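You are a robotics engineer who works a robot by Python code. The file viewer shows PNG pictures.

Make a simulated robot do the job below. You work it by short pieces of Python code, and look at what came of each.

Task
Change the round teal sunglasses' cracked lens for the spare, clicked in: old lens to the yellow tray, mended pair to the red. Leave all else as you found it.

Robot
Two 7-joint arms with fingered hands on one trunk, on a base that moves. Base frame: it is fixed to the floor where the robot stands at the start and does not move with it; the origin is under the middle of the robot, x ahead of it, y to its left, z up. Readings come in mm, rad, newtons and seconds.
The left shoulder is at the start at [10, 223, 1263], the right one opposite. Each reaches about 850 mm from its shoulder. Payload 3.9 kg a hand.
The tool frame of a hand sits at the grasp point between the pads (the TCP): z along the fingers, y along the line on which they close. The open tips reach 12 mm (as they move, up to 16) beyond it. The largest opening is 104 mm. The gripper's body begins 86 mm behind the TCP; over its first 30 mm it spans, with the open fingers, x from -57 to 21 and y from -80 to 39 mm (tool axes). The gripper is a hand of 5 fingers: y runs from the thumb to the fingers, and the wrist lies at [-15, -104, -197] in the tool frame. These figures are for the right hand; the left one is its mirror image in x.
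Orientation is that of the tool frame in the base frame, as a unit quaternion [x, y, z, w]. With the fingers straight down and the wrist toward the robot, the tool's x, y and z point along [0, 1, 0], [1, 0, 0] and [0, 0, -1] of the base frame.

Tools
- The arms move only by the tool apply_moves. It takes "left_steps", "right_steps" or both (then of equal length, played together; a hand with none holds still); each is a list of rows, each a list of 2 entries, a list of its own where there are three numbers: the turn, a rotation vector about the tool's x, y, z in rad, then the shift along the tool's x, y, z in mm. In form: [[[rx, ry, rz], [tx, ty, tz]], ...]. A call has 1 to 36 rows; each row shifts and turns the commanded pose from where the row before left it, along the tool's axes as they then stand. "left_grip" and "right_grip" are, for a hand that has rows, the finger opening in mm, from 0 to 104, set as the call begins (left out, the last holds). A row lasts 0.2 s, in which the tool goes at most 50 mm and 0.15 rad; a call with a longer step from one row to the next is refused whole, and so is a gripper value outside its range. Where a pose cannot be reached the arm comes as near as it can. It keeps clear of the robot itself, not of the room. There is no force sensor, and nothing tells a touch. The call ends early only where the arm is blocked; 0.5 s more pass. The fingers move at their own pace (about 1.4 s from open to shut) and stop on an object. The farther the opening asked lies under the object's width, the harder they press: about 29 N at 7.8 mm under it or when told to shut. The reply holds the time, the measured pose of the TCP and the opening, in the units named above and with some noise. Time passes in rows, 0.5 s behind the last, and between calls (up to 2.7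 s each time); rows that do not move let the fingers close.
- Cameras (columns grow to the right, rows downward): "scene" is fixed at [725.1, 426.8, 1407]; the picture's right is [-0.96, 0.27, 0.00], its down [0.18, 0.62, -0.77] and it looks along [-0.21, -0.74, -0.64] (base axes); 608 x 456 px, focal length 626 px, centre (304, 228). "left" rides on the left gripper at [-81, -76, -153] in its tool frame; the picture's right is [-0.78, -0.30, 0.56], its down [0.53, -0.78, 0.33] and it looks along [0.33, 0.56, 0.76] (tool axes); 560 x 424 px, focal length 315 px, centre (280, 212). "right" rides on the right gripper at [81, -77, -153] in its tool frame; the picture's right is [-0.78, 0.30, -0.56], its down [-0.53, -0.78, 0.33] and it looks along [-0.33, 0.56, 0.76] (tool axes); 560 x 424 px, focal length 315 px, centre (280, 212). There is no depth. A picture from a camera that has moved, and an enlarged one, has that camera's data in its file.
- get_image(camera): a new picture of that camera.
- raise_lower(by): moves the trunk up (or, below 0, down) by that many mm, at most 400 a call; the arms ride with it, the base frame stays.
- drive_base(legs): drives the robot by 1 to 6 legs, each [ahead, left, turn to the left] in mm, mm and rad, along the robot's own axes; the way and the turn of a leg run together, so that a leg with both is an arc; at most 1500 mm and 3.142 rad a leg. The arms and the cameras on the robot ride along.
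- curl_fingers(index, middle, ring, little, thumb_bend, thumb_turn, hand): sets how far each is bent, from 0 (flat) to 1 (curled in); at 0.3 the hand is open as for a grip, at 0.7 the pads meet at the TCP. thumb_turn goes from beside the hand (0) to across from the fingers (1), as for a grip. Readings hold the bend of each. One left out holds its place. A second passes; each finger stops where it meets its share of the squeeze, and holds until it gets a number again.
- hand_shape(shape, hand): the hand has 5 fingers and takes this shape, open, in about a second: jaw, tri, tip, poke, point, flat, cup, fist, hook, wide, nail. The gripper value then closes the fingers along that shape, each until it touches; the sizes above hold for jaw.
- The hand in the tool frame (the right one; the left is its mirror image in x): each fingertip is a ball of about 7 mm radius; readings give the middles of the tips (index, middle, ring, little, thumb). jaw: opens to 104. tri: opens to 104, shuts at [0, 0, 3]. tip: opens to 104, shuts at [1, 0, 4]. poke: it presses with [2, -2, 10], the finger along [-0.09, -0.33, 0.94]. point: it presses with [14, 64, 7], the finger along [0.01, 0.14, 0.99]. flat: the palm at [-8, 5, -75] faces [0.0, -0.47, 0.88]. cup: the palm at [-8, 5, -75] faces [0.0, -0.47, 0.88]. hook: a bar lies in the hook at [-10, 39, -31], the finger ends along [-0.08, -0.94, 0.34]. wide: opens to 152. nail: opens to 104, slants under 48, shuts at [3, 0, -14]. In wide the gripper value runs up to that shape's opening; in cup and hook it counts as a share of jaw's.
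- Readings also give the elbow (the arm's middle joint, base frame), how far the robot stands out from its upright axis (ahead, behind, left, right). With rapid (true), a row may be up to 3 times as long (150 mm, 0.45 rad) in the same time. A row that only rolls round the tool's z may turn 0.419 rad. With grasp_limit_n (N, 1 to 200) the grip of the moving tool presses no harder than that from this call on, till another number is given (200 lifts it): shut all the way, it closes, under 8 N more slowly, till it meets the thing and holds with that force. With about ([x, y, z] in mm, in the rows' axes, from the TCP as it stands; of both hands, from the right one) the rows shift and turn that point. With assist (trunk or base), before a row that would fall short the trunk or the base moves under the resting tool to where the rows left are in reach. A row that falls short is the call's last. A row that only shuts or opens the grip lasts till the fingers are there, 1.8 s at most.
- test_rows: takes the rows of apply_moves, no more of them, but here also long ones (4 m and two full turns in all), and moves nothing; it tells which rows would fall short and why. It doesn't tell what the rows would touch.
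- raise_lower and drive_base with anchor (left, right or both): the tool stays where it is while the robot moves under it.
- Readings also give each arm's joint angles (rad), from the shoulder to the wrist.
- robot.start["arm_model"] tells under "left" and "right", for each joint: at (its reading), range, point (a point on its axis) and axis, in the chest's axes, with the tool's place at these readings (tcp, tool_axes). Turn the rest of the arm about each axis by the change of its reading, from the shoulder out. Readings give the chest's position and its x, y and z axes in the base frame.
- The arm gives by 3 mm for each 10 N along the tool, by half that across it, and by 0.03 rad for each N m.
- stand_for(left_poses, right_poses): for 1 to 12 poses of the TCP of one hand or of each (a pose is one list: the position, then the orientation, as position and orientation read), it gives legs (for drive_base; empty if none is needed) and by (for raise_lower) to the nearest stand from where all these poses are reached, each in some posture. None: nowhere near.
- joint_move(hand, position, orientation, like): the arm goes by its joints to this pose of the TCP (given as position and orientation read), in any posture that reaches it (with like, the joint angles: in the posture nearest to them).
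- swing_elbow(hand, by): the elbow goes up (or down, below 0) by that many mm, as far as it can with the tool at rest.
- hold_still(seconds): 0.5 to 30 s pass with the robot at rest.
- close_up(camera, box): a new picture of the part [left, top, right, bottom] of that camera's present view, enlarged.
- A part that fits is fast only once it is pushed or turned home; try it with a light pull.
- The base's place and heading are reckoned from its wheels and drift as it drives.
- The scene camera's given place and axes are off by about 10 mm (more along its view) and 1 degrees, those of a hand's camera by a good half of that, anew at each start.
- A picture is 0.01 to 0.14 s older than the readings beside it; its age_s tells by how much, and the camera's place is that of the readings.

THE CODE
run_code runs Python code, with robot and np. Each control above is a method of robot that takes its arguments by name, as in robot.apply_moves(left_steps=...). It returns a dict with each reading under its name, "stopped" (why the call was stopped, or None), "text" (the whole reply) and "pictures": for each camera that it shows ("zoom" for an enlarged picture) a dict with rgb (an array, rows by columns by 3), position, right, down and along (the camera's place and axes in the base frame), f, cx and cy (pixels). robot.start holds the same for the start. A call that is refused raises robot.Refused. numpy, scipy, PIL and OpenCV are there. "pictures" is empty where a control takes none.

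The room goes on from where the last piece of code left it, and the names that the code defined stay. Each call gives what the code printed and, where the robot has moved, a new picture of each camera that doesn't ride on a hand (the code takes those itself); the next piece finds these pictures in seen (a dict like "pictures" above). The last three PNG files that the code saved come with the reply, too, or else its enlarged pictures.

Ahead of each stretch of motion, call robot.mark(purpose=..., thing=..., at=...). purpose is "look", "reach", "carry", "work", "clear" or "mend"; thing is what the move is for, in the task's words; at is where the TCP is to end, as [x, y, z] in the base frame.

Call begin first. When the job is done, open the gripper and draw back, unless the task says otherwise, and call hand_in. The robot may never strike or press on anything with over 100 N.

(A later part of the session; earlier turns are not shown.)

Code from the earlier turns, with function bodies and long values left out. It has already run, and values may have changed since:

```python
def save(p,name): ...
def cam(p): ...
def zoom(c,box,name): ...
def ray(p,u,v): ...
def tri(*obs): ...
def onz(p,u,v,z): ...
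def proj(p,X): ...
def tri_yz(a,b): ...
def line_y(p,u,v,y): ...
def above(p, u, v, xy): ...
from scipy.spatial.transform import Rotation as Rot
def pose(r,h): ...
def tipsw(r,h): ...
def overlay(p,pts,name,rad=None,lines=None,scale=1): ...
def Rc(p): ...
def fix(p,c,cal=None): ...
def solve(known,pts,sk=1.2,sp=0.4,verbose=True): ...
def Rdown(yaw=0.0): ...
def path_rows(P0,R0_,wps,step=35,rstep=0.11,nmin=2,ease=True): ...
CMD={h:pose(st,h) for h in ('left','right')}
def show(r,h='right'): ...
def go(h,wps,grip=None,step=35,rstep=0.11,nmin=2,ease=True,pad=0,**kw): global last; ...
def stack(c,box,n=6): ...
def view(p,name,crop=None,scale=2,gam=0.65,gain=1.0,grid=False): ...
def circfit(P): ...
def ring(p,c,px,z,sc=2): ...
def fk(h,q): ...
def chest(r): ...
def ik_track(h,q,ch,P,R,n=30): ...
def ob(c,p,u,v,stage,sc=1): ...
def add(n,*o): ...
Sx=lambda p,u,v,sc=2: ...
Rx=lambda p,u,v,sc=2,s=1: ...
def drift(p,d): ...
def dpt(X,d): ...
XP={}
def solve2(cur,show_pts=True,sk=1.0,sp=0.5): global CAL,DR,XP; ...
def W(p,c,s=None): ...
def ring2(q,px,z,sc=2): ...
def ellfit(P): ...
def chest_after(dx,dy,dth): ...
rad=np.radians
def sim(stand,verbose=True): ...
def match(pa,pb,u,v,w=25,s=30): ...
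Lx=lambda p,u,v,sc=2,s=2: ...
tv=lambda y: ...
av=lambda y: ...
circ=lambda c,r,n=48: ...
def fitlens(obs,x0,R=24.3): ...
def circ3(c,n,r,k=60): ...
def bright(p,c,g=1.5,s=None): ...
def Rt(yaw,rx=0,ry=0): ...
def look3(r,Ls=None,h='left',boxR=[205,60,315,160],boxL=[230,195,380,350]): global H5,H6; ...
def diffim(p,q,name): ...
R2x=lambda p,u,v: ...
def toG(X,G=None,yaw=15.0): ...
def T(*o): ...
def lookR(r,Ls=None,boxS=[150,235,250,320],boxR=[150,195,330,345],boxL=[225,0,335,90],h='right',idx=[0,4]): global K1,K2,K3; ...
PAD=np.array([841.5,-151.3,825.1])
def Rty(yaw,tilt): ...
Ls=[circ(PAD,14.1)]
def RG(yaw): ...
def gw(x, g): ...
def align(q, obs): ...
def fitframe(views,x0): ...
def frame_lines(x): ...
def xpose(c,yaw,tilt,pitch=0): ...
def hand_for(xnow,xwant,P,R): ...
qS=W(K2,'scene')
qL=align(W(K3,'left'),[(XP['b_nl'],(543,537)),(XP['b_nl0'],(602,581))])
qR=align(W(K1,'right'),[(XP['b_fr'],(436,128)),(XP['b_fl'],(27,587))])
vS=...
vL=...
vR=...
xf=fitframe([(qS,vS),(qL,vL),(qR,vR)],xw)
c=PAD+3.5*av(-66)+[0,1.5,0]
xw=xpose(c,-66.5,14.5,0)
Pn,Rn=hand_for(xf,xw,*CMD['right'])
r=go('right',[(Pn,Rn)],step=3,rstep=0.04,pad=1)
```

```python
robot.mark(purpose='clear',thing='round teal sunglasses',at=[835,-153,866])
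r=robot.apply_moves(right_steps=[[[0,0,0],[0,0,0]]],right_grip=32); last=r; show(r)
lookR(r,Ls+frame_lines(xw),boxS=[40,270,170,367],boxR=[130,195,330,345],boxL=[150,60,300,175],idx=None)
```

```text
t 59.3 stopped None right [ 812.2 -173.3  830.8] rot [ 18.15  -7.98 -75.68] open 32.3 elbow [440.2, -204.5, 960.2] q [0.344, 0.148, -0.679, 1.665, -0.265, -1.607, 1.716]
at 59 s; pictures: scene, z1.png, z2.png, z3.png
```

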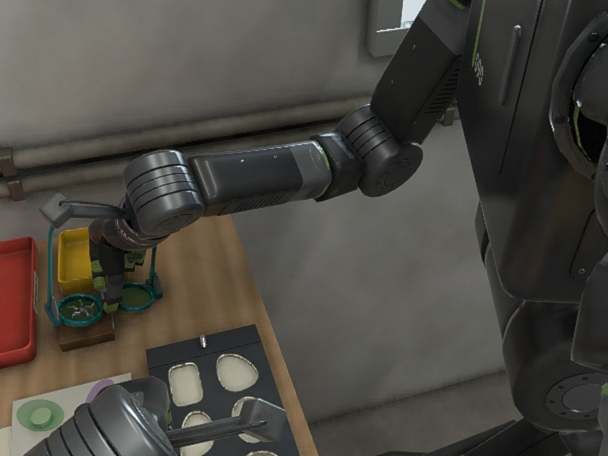

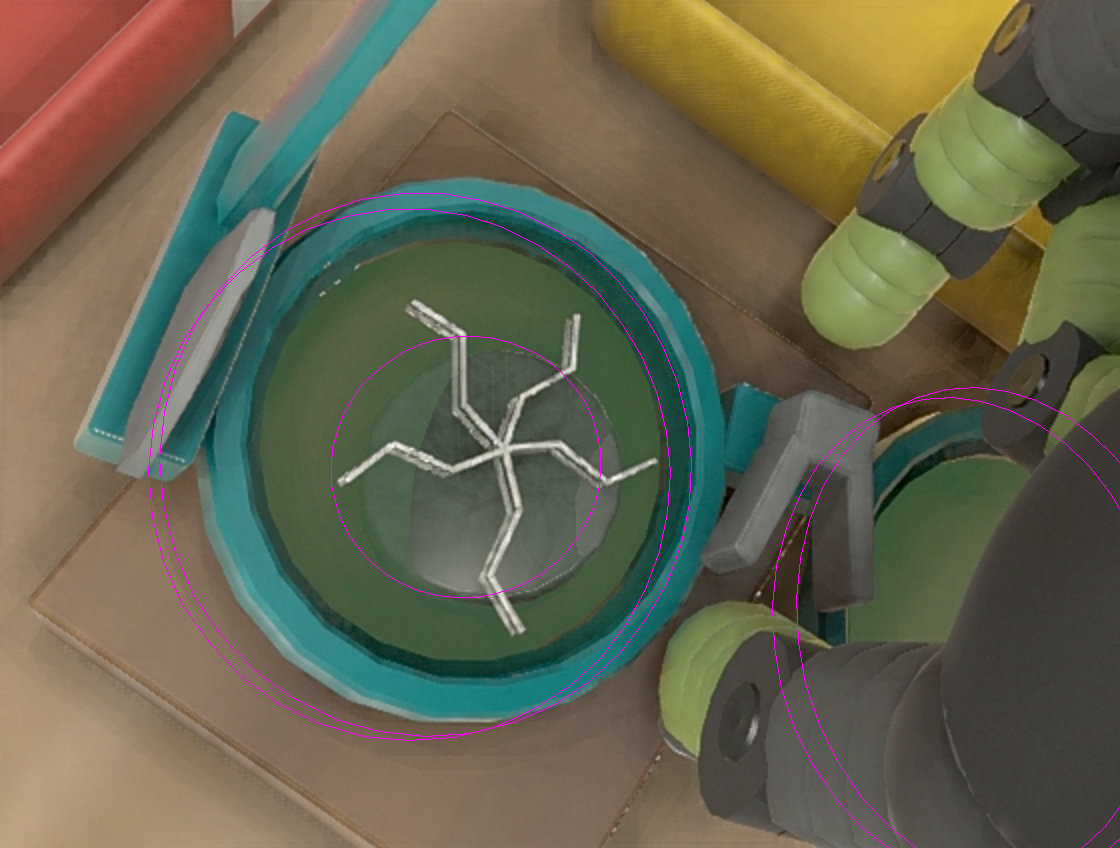

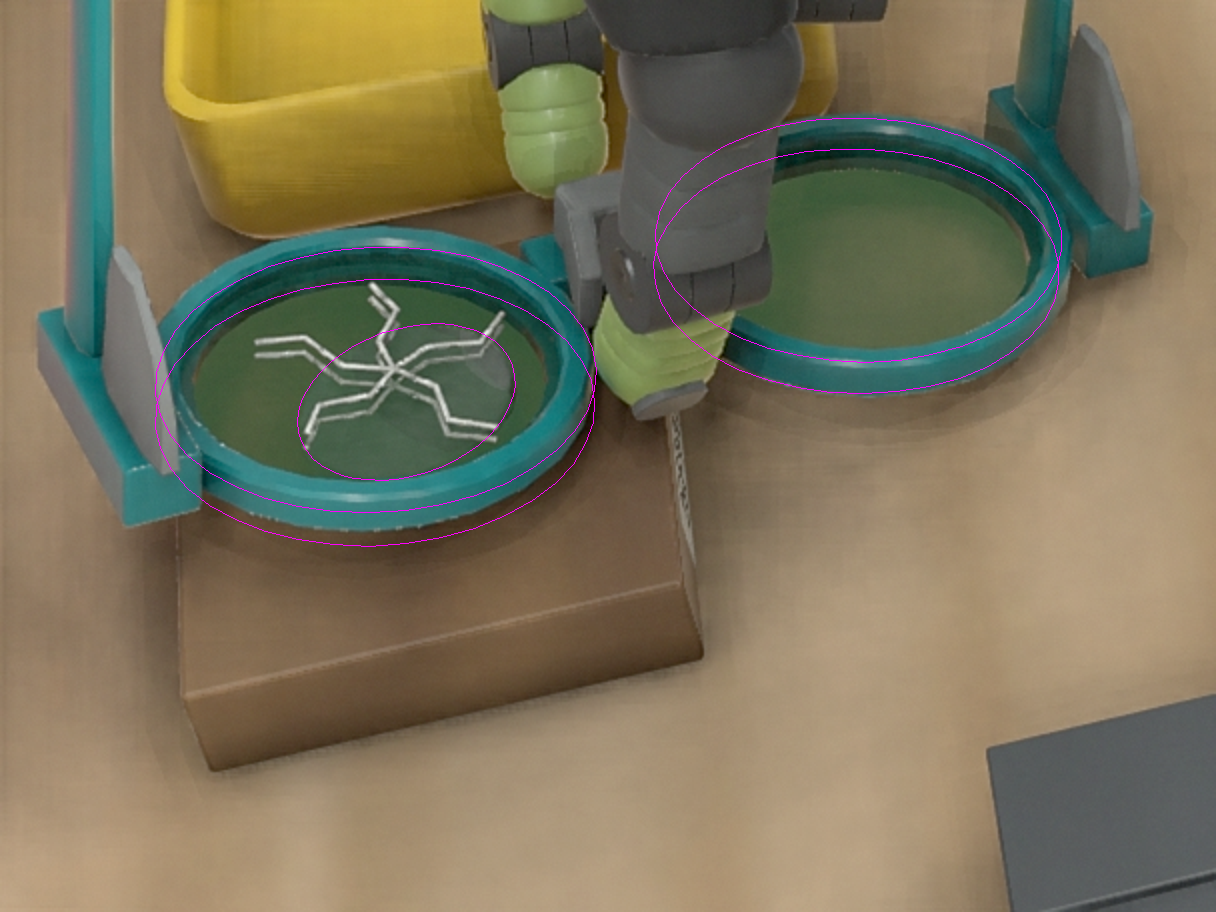

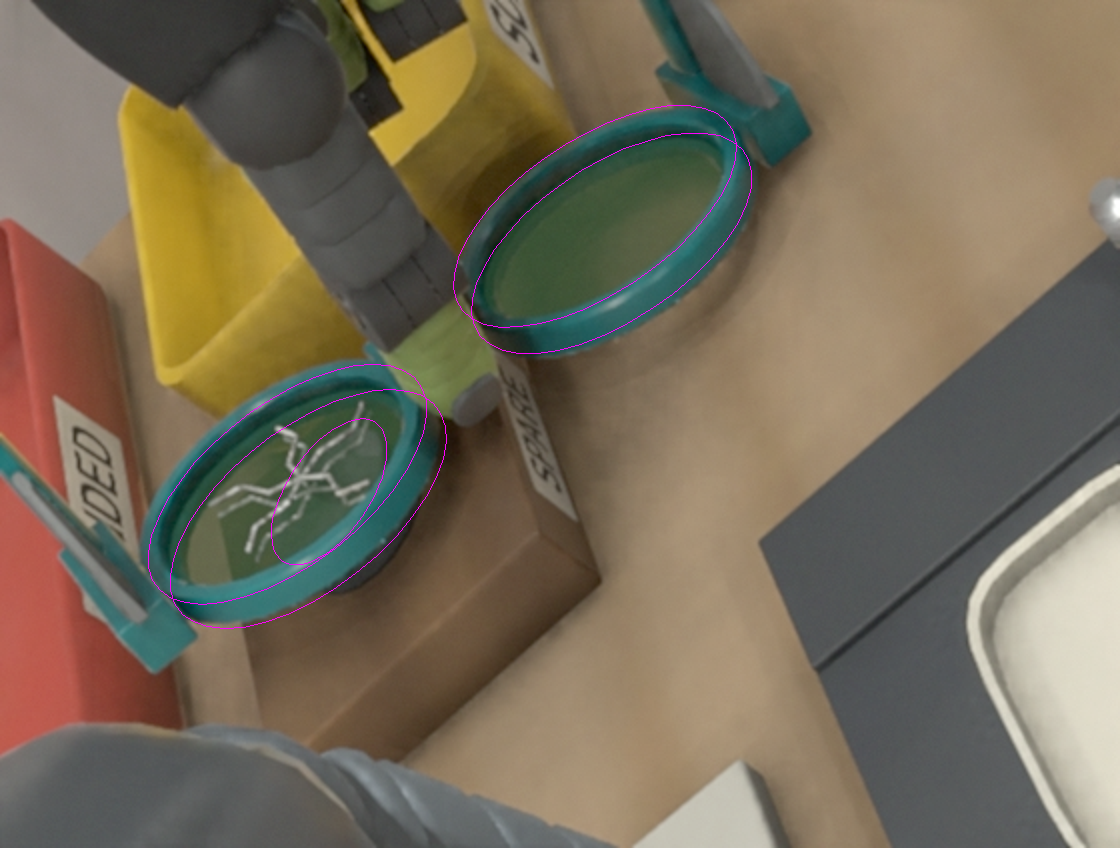

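```python
qS=W(K2,'scene'); qL=align(W(K3,'left'),[(XP['b_nl'],(543,537)),(XP['b_nl0'],(602,581))])
qR=align(W(K1,'right'),[(XP['b_fr'],(450,111)),(XP['b_fl'],(31,600))])
vS=dict(c0=(394,369),cB2=(396,309),cB3=(371,283),cA3=(502,313),cE2=(448,421),cE3=(496,426),Lo_m1=(125,472),Lo_m0=(126,526),Lo_p1=(38,314),Li_m1=(201,450),Li_m0=(200,511),Ri_m1=(1087,232),Ri_m0=(1086,278),Ro_m1=(1153,210),Ro_m0=(1148,263))
vL=dict(c0=(298,477),cB3=(277,428),cA3=(361,405),cE3=(367,481),Lo_m0=(154,672),Lo_p1=(58,556),Li_m0=(196,635),Ri_m0=(771,167),Ro_m0=(812,131))
vR=dict(c0=(503,448),cB2=(573,369),cB3=(577,315),cA3=(657,461),cE2=(488,578),cE3=(522,631),Lo_p1=(230,112),Lo_m1=(91,430),ap_p=(812,391),ap_m=(877,415))
xf=fitframe([(qS,vS),(qL,vL),(qR,vR)],xw)
def Mof(x): return Rot.from_rotvec(x[3:]).as_matrix()@RG(0)
def Rtool(x): M=Mof(x); return np.c_[M[:,0],M[:,1],-M[:,2]]
print('pad in frame',(Mof(xf).T@(PAD-xf[:3])).round(1))
OFFR=np.array([-0.5,0.8,0.3])
hov=gw(xf,np.array([-2,0.8,40]))
robot.mark(purpose='reach',thing='cracked lens',at=gw(xf,np.array([-1,0.8,14])).round(0).tolist())
P,R_=CMD['right']
r=go('right',[(P-R_[:,2]*14,R_),(hov-OFFR,Rtool(xf))],step=9,rstep=0.05)
r=robot.hand_shape(shape='tri',hand='right'); last=r; r21=r; show(r)
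lookR(r,Ls+frame_lines(xf),boxS=[40,250,170,347],boxR=[160,195,330,345],boxL=[150,60,300,175],idx=[0,1,4])
```

```text
align [ 0.21 -0.05] res [-1.  -0.7  1.   0.7]
align [ 0.31 -0.9 ] res [ 2.2 -1.  -1.9  0.7]
centre [ 845.2 -150.8  829.1] yaw -69.5 a rises 14.8 t rises -0.2 res [-0.3 -0.3  0.1 -0.2  0.  -0.  -0.1 -0.3 -0.1 -0.7 -0.2 -0.5  0.6 -0.4
  0.5 -0.3  0.5 -0.3 -0.3  0.2 -0.3 -0.6  1.  -0.8  0.3 -0.1 -0.5  0.3
 -0.6 -0.   0.4  0.5  0.2  0.5  0.  -0.1 -0.4  0.2  0.4  0.3  0.4  0.1
  0.2  0.9  0.3  0.  -0.2  0.7 -0.  -0.2 -0.1 -0.   0.2 -0.1  0.   0.1
 -0.1  0.  -0.3  0.3 -0.4 -0.1 -0.9  0.1  0.5  0.1  0.3  0.3]
pad in frame [-4.6 -0.8 -3. ]
t 61.2 stopped None right [ 834.4 -154.5  866.9] rot [ 12.79  -8.82 -69.16] open 31.9 elbow [474.3, -201.6, 973.4] q [0.442, 0.101, -0.735, 1.655, -0.286, -1.689, 1.595]
 err [-0.3  2.2 -0.1] 8 rows
t 62.1 stopped None right [ 834.  -154.6  866.7] rot [ 12.97  -8.82 -69.15] open 93.4 elbow [474.3, -201.6, 973.4] q [0.44, 0.103, -0.735, 1.655, -0.286, -1.688, 1.597]
at 64 s; pictures: scene, z1.png, z2.png, z3.png
```

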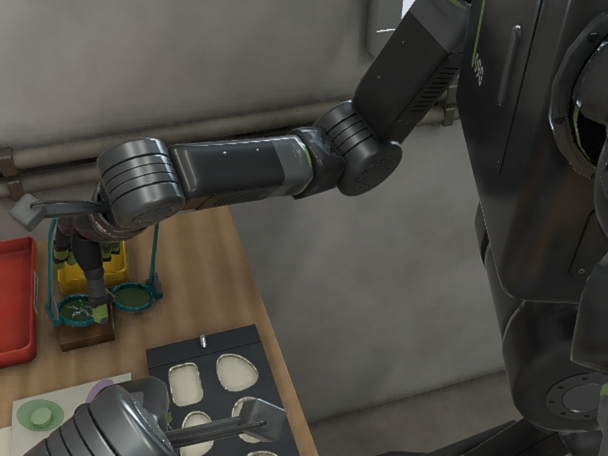

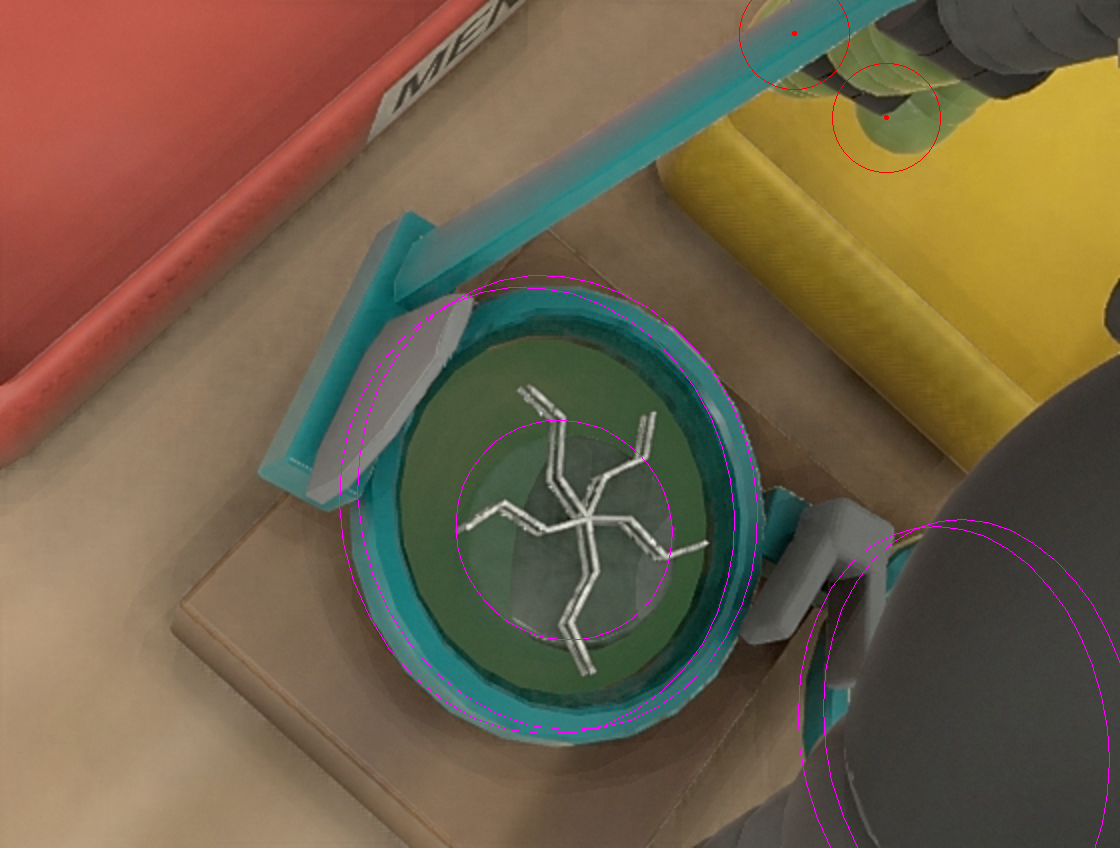

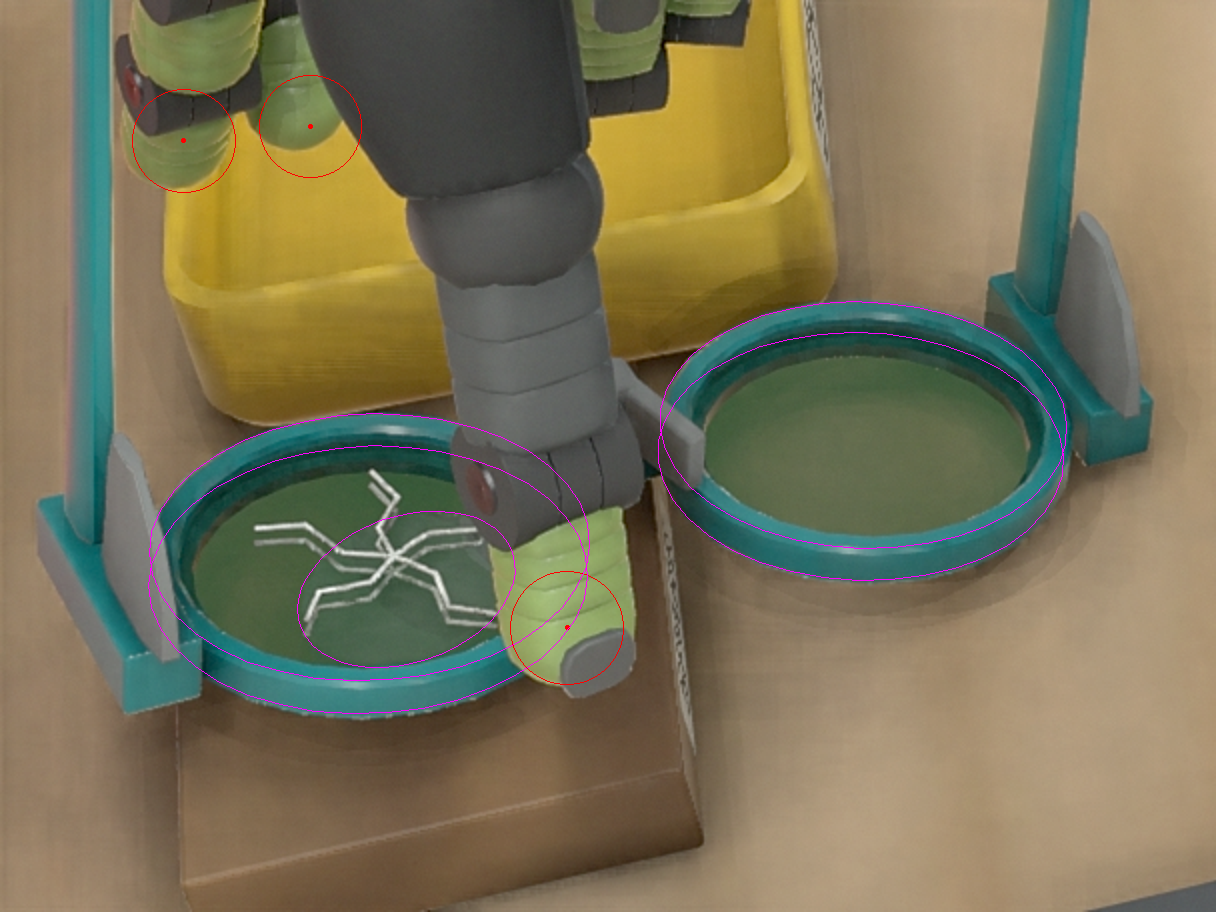

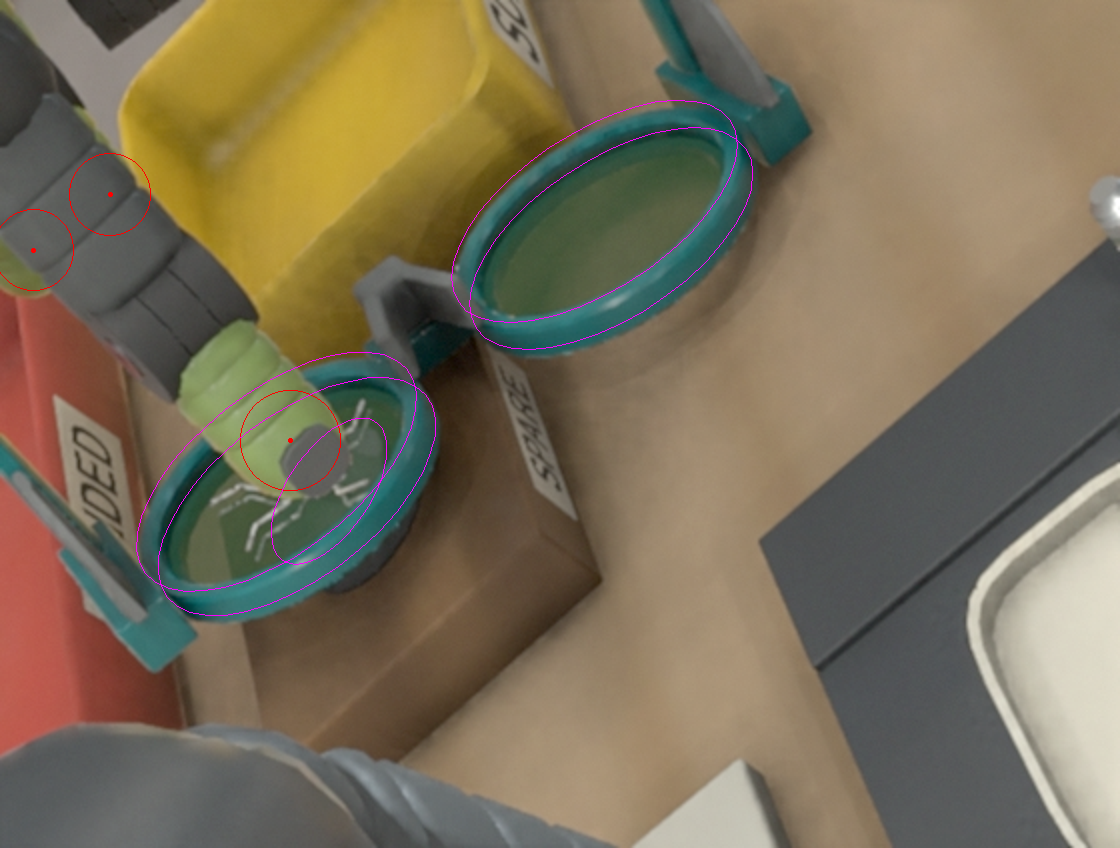

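```python
OFFR=np.array([-0.5,1.8,-0.2])
x_lev=xpose([845.5,-150.7,824.5],-69.5,0,0)
touch=gw(xf,np.array([-0.8,0.8,13.0]))
robot.mark(purpose='work',thing='cracked lens',at=gw(x_lev,np.array([-0.8,0.8,4])).round(0).tolist())
r=go('right',[(gw(xf,np.array([-1,0.8,22]))-OFFR,Rtool(xf)),(touch-OFFR,Rtool(xf))],grip=46,step=4.5,grasp_limit_n=35); print(r['right_fingertips'])
print([(Mof(xf).T@(X-xf[:3])).round(1) for X in tipsw(r,'right')[[0,1,4]]])
lookR(r,Ls+frame_lines(xf),boxS=[40,250,170,347],boxR=[160,195,330,345],boxL=[150,60,300,175],idx=[0,1,4])
```

```text
t 66.1 stopped None right [ 842.  -154.9  841.6] rot [ 12.88  -8.9  -69.15] open 45.6 elbow [473.3, -200.6, 972.0] q [0.443, 0.098, -0.756, 1.569, -0.284, -1.614, 1.641]
 err [-0.2 -0.1 -0.1] 8 rows
[[9.0, 29.4, 4.4], [-9.2, 30.0, 4.0], [-25.5, -6.8, -54.8], [-35.9, -7.8, -62.0], [0.1, -30.7, 2.9]]
[array([ 7.9, 32.1,  8.8]), array([-10.3,  32.7,   9.3]), array([ -1. , -28. ,  10.2])]
at 66 s; pictures: scene, z1.png, z2.png, z3.png
```

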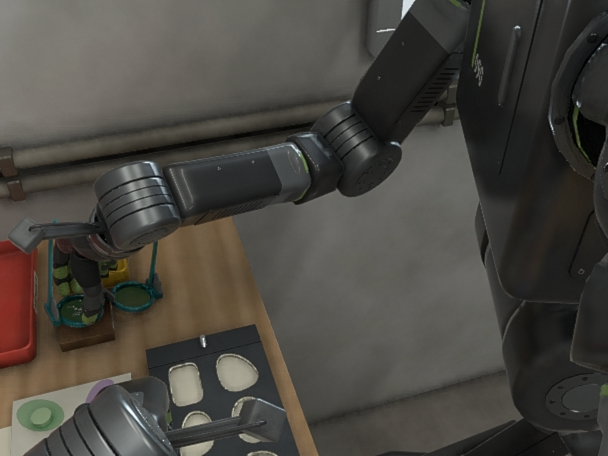

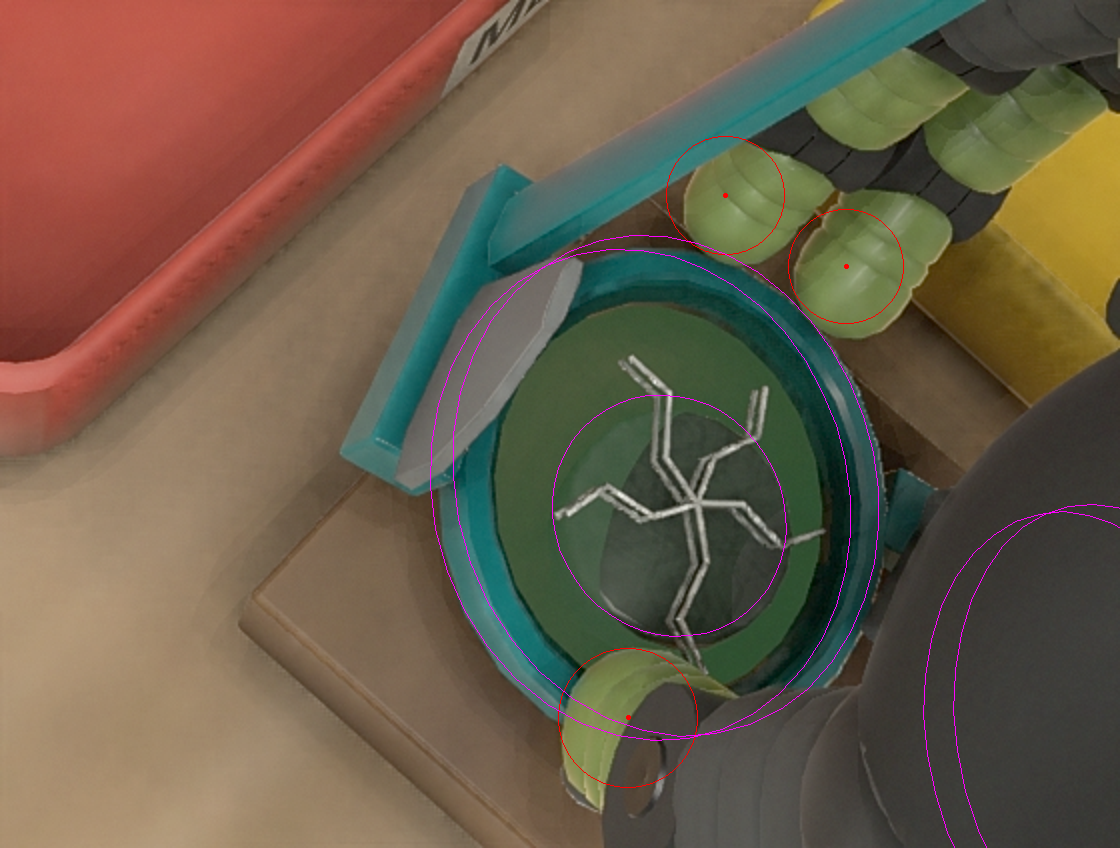

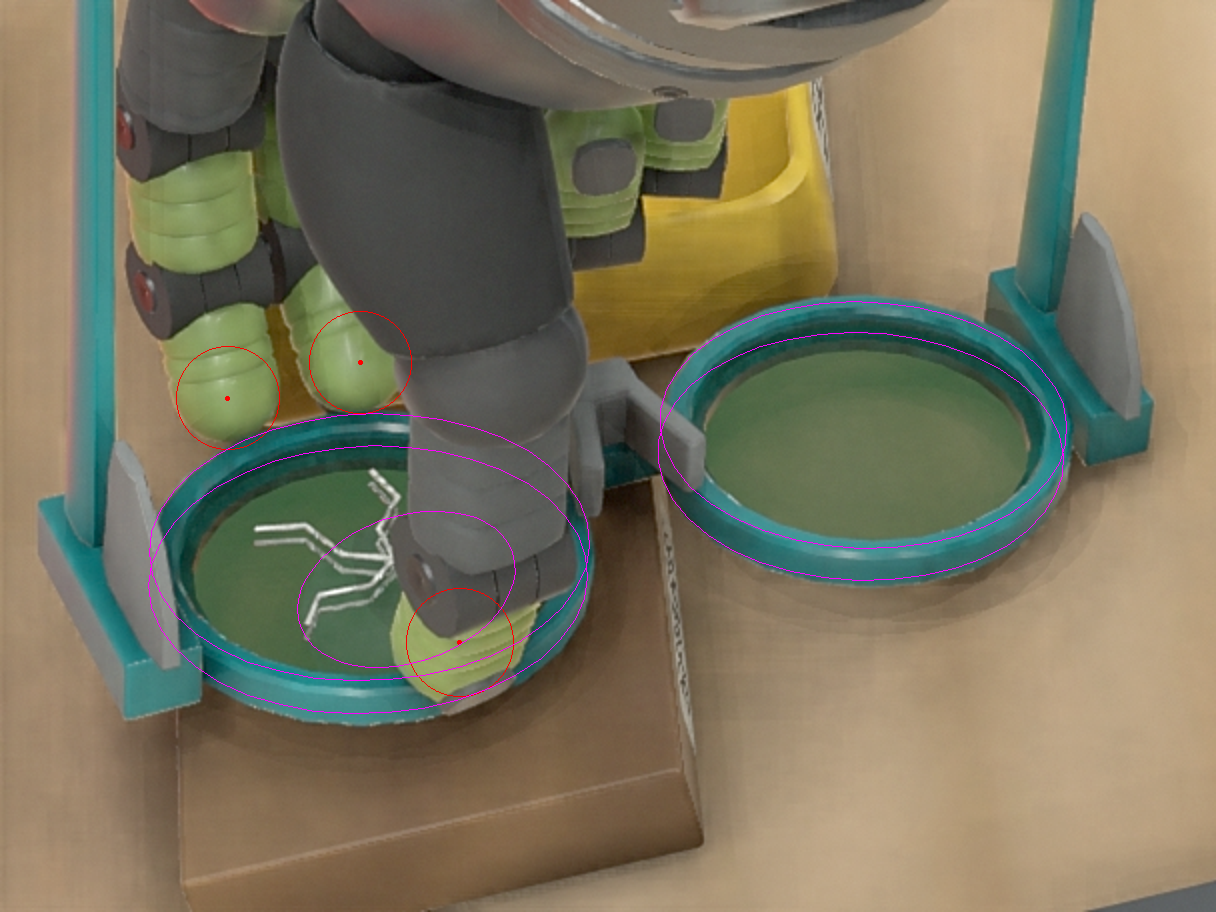

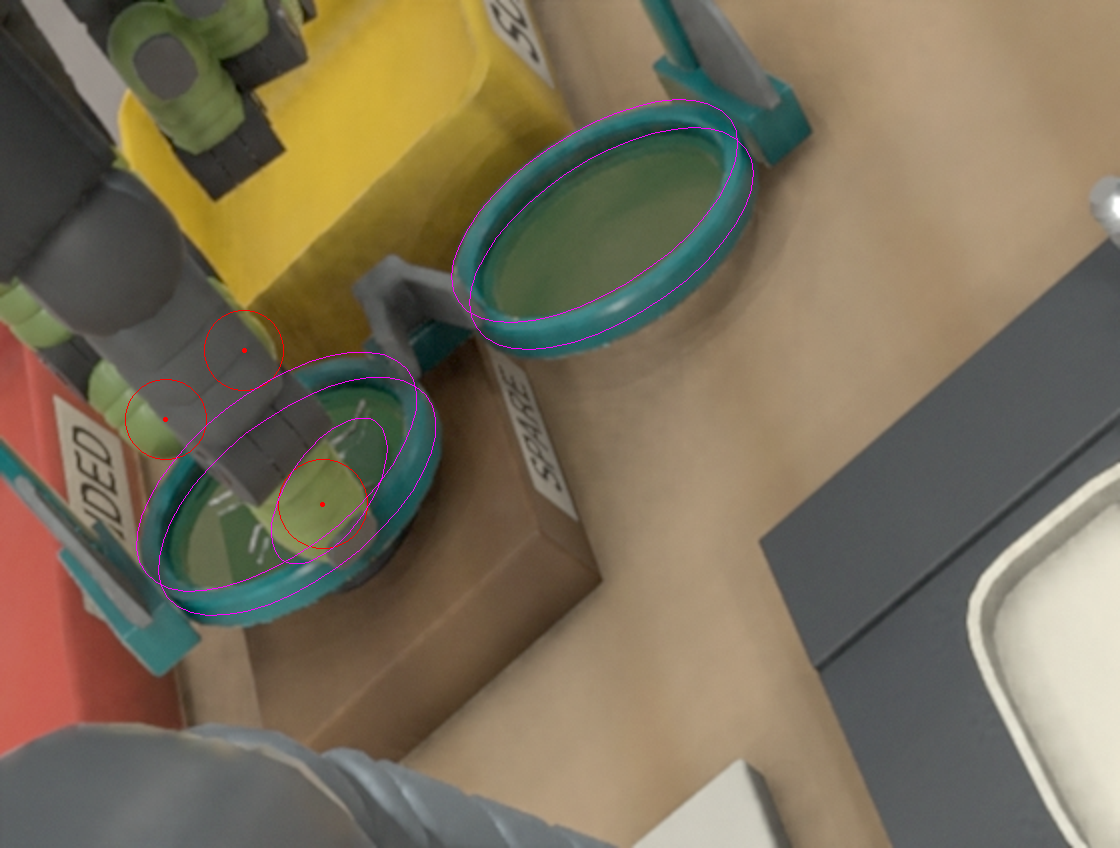

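```python
OFFR=np.array([-0.2,-0.1,-0.1]); M=Mof(xf)
P,R_=CMD['right']
x_mid=xpose([845.3,-150.75,826.6],-69.5,7.4,0)
g=np.array([-0.8,0.5,12.6])
wps=[(P+M@np.array([0,-1.2,1.6]),R_),(gw(xf,g+[0,0,0.6])-OFFR,R_),(gw(x_mid,g)-OFFR,Rtool(x_mid)),(gw(x_lev,g)-OFFR,Rtool(x_lev))]
r=go('right',wps,step=1.6,rstep=0.04,pad=1); r22=r; print(r['right_fingertips'])
print([(Mof(x_lev).T@(X-x_lev[:3])).round(1) for X in tipsw(r,'right')[[0,1,4]]])
lookR(r,Ls+frame_lines(x_lev),boxS=[40,250,170,347],boxR=[160,195,330,345],boxL=[150,60,300,175],idx=[0,1,4])
```

```text
t 69.3 stopped None right [ 845.8 -150.6  838.5] rot [ -0.09   0.09 -69.49] open 46.9 elbow [517.6, -180.9, 994.3] q [0.576, -0.012, -0.778, 1.344, -0.267, -1.775, 1.511]
 err [0.7 0.7 1.3] 13 rows
[[9.0, 29.4, 4.4], [-7.9, 30.3, 4.0], [-25.5, -6.8, -54.8], [-35.9, -7.8, -62.0], [0.0, -30.5, 2.7]]
[array([ 9.3, 29.4,  9.6]), array([-7.6, 30.3, 10. ]), array([  0.3, -30.5,  11.3])]
at 69 s; pictures: scene, z1.png, z2.png, z3.png
```

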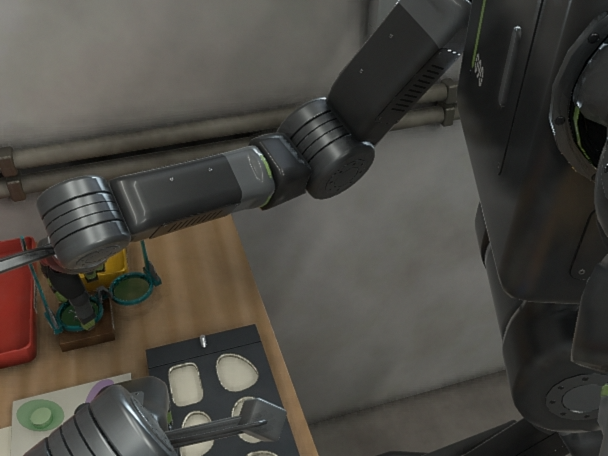

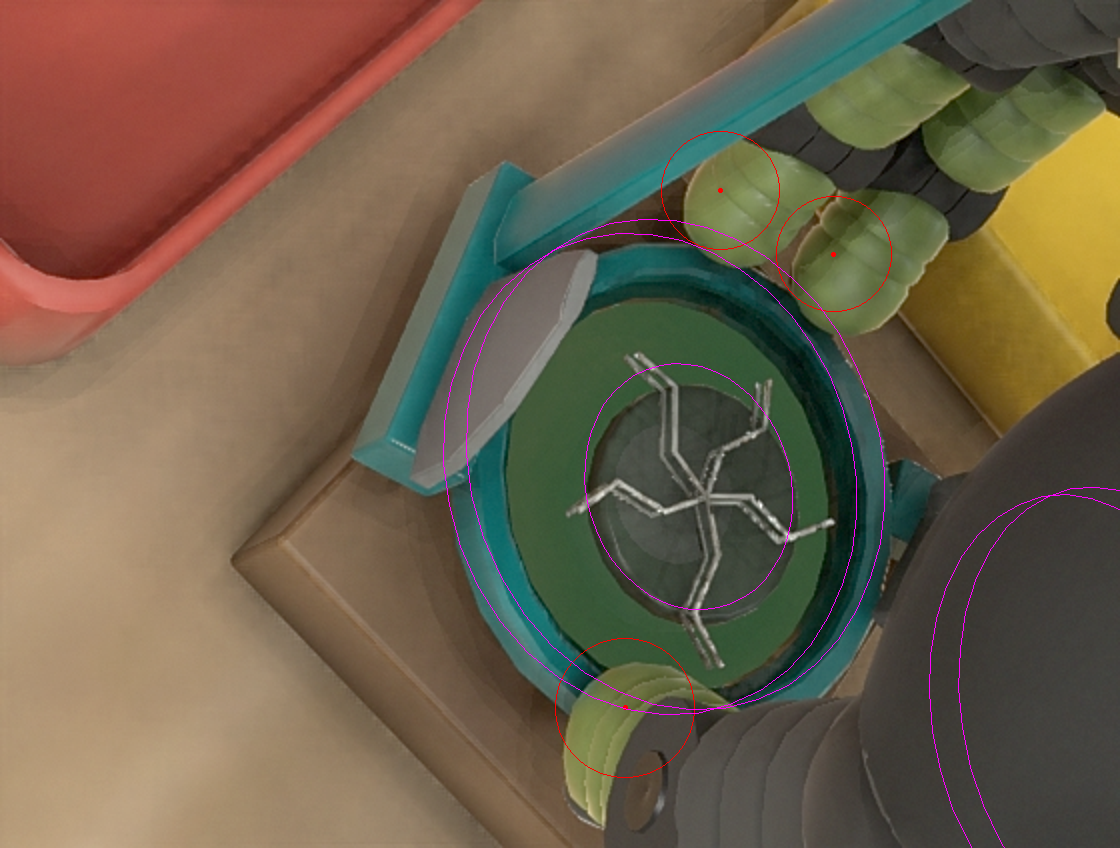

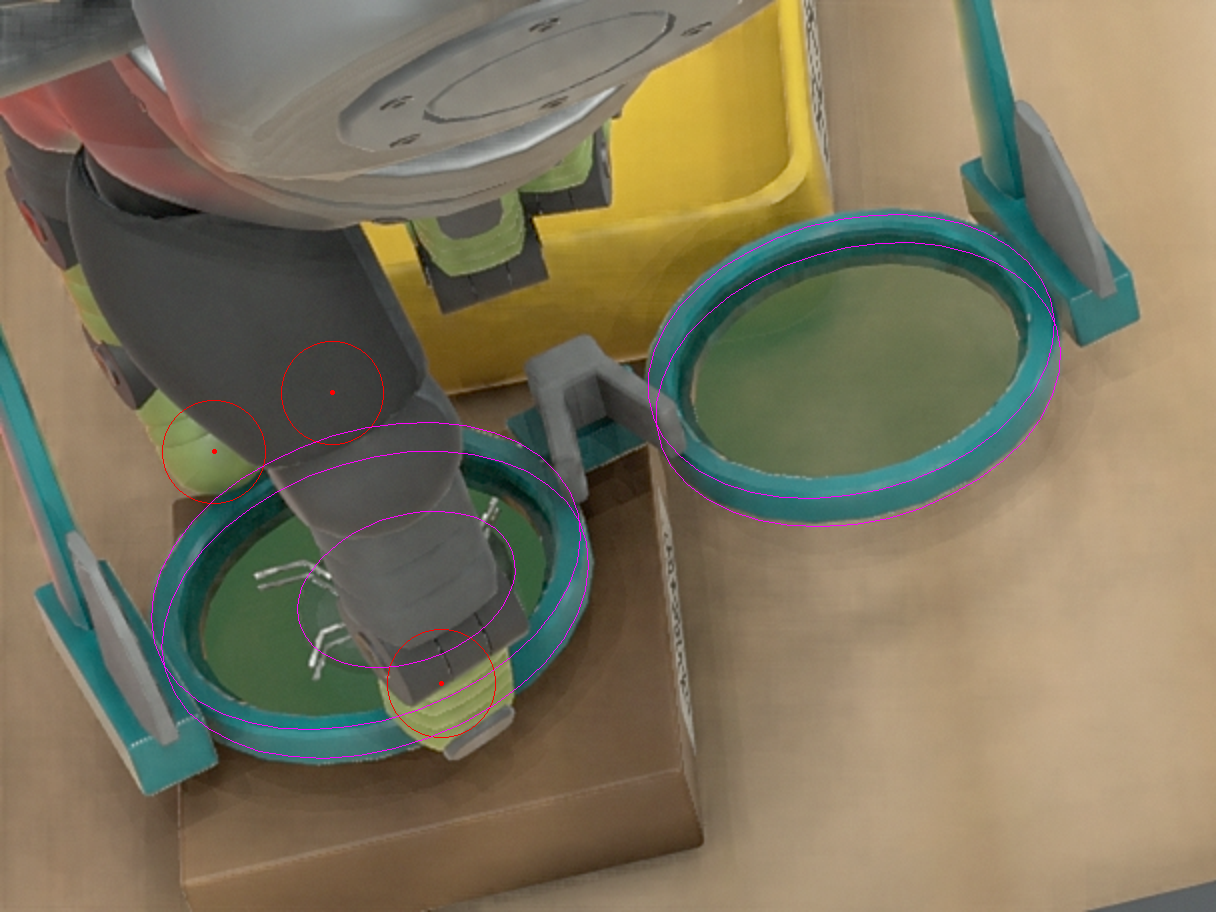

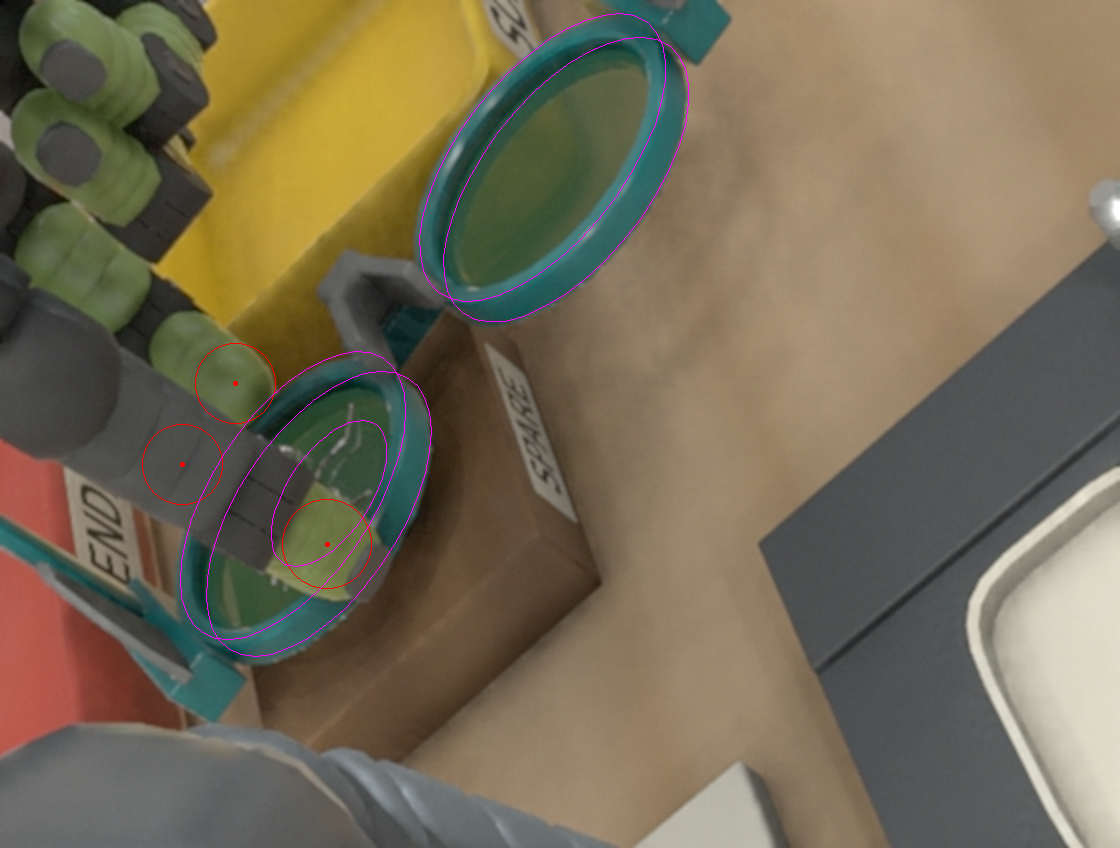

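```python
robot.mark(purpose='work',thing='cracked lens',at=[845,-151,830])
z0=CMD['right'][0][2]
for k in range(3):
    P,R_=CMD['right']
    r=go('right',[(P+[0,0,-3],R_)],nmin=3,ease=False); print('  ',r['right_fingertips'][0],r['right_fingertips'][1],r['right_fingertips'][4])
    d=r['right_position'][2]-CMD['right'][0][2]
    if r['right_opening']>50 or r['stopped'] or r['right_position'][2]<834.5: break
r23=r
lookR(r,Ls+frame_lines(x_lev),boxS=[40,250,170,347],boxR=[160,195,330,345],boxL=[150,60,300,175],idx=[0,1,4])
```

```text
t 70.0 stopped None right [ 845.  -148.7  839.2] rot [  0.     0.   -69.49] open 47.2 elbow [517.6, -180.9, 994.3] q [0.576, -0.014, -0.778, 1.342, -0.269, -1.772, 1.513]
 err [-0.1  2.6  5. ] 3 rows
   [9.4, 30.5, 4.5] [-8.9, 30.1, 4.0] [0.4, -31.5, 2.4]
t 71.3 stopped None right [ 845.1 -149.3  832.1] rot [ -0.09   0.09 -69.49] open 43.0 elbow [518.9, -175.7, 995.8] q [0.571, -0.016, -0.78, 1.328, -0.271, -1.758, 1.518]
 err [-0.   2.   0.9] 3 rows
   [9.0, 28.3, 4.1] [-9.0, 28.3, 4.2] [0.1, -30.0, 3.0]
at 71 s; pictures: scene, z1.png, z2.png, z3.png
```

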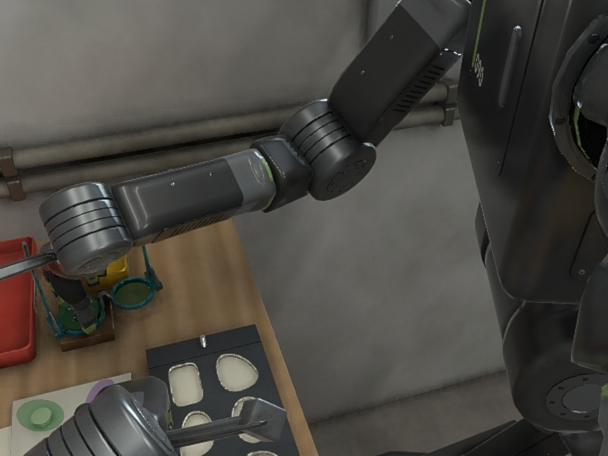

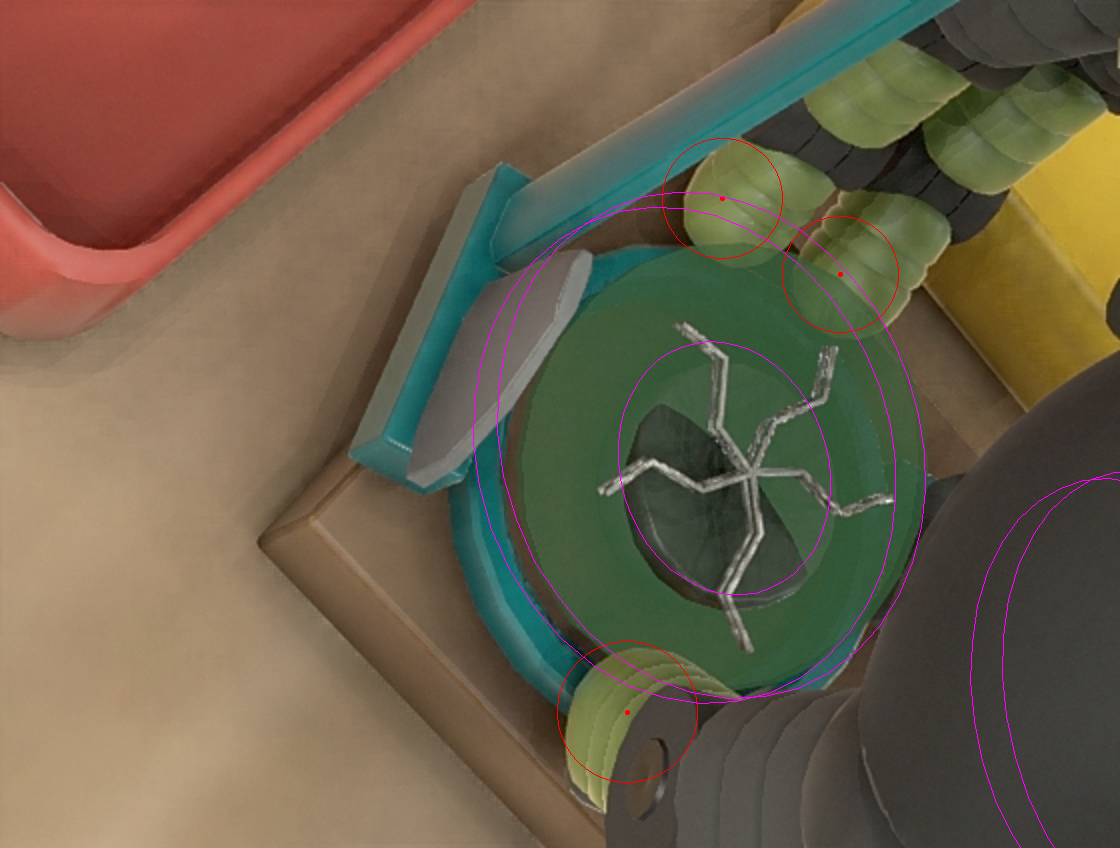

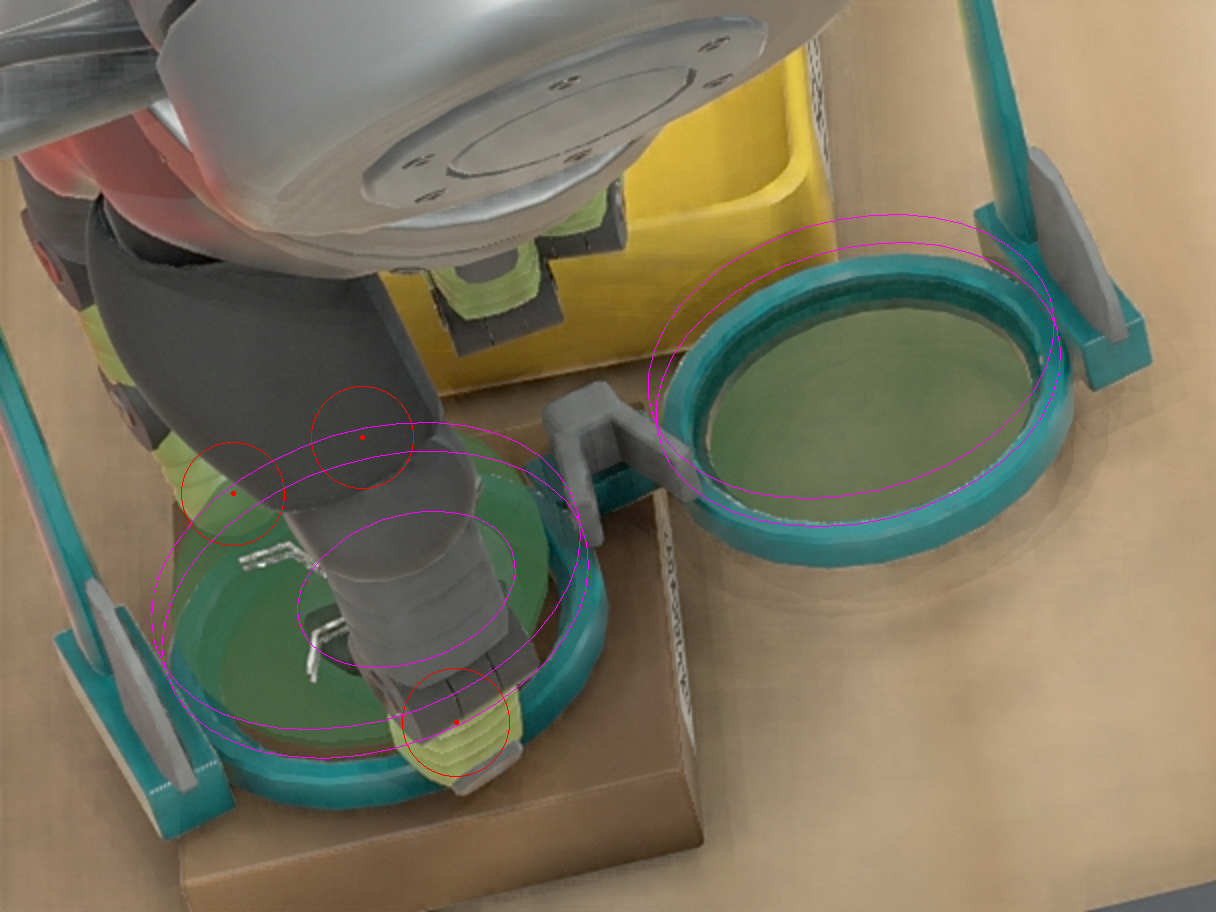

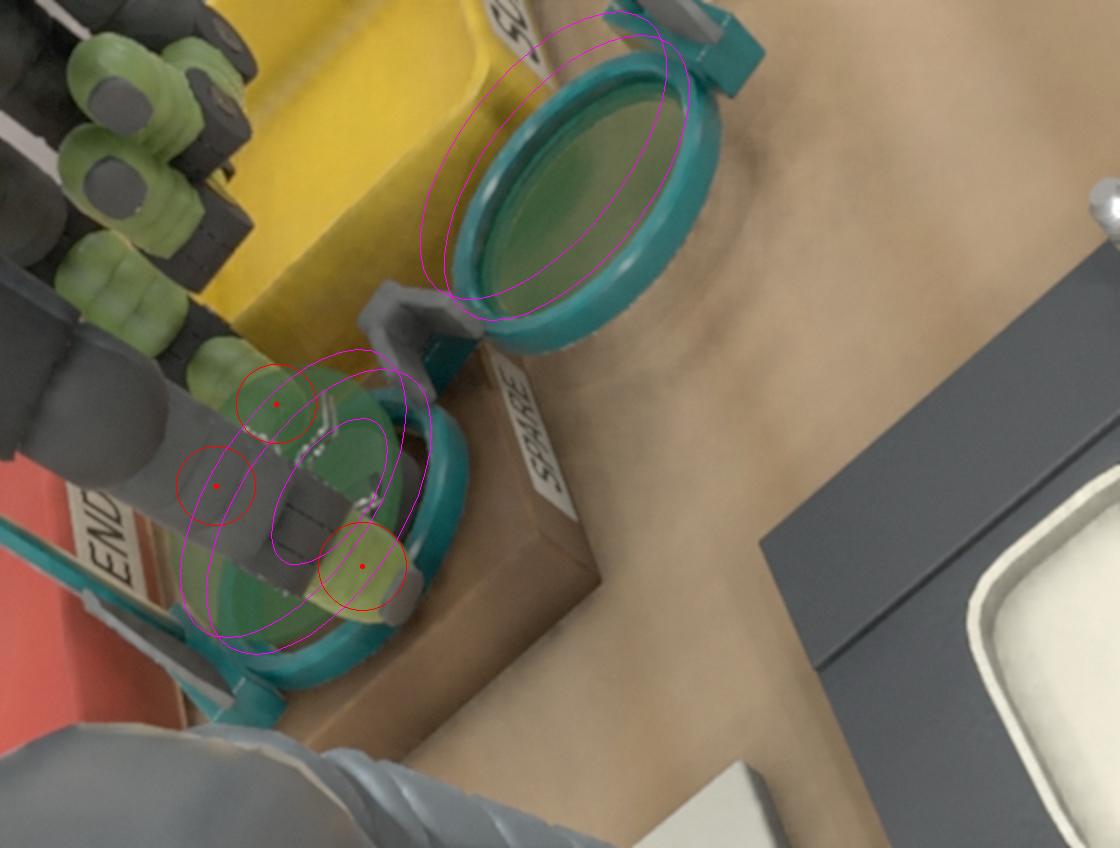

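```python
lookR(r23,None,boxS=[40,250,170,347],boxR=[200,195,340,345],boxL=[150,60,300,175],idx=None)
print(r23['right_position'],CMD['right'][0])
```

```text
[845.1, -149.3, 832.1] [ 845.12576594 -151.348502    831.2       ]
at 71 s; pictures: z1.png, z2.png, z3.png
```

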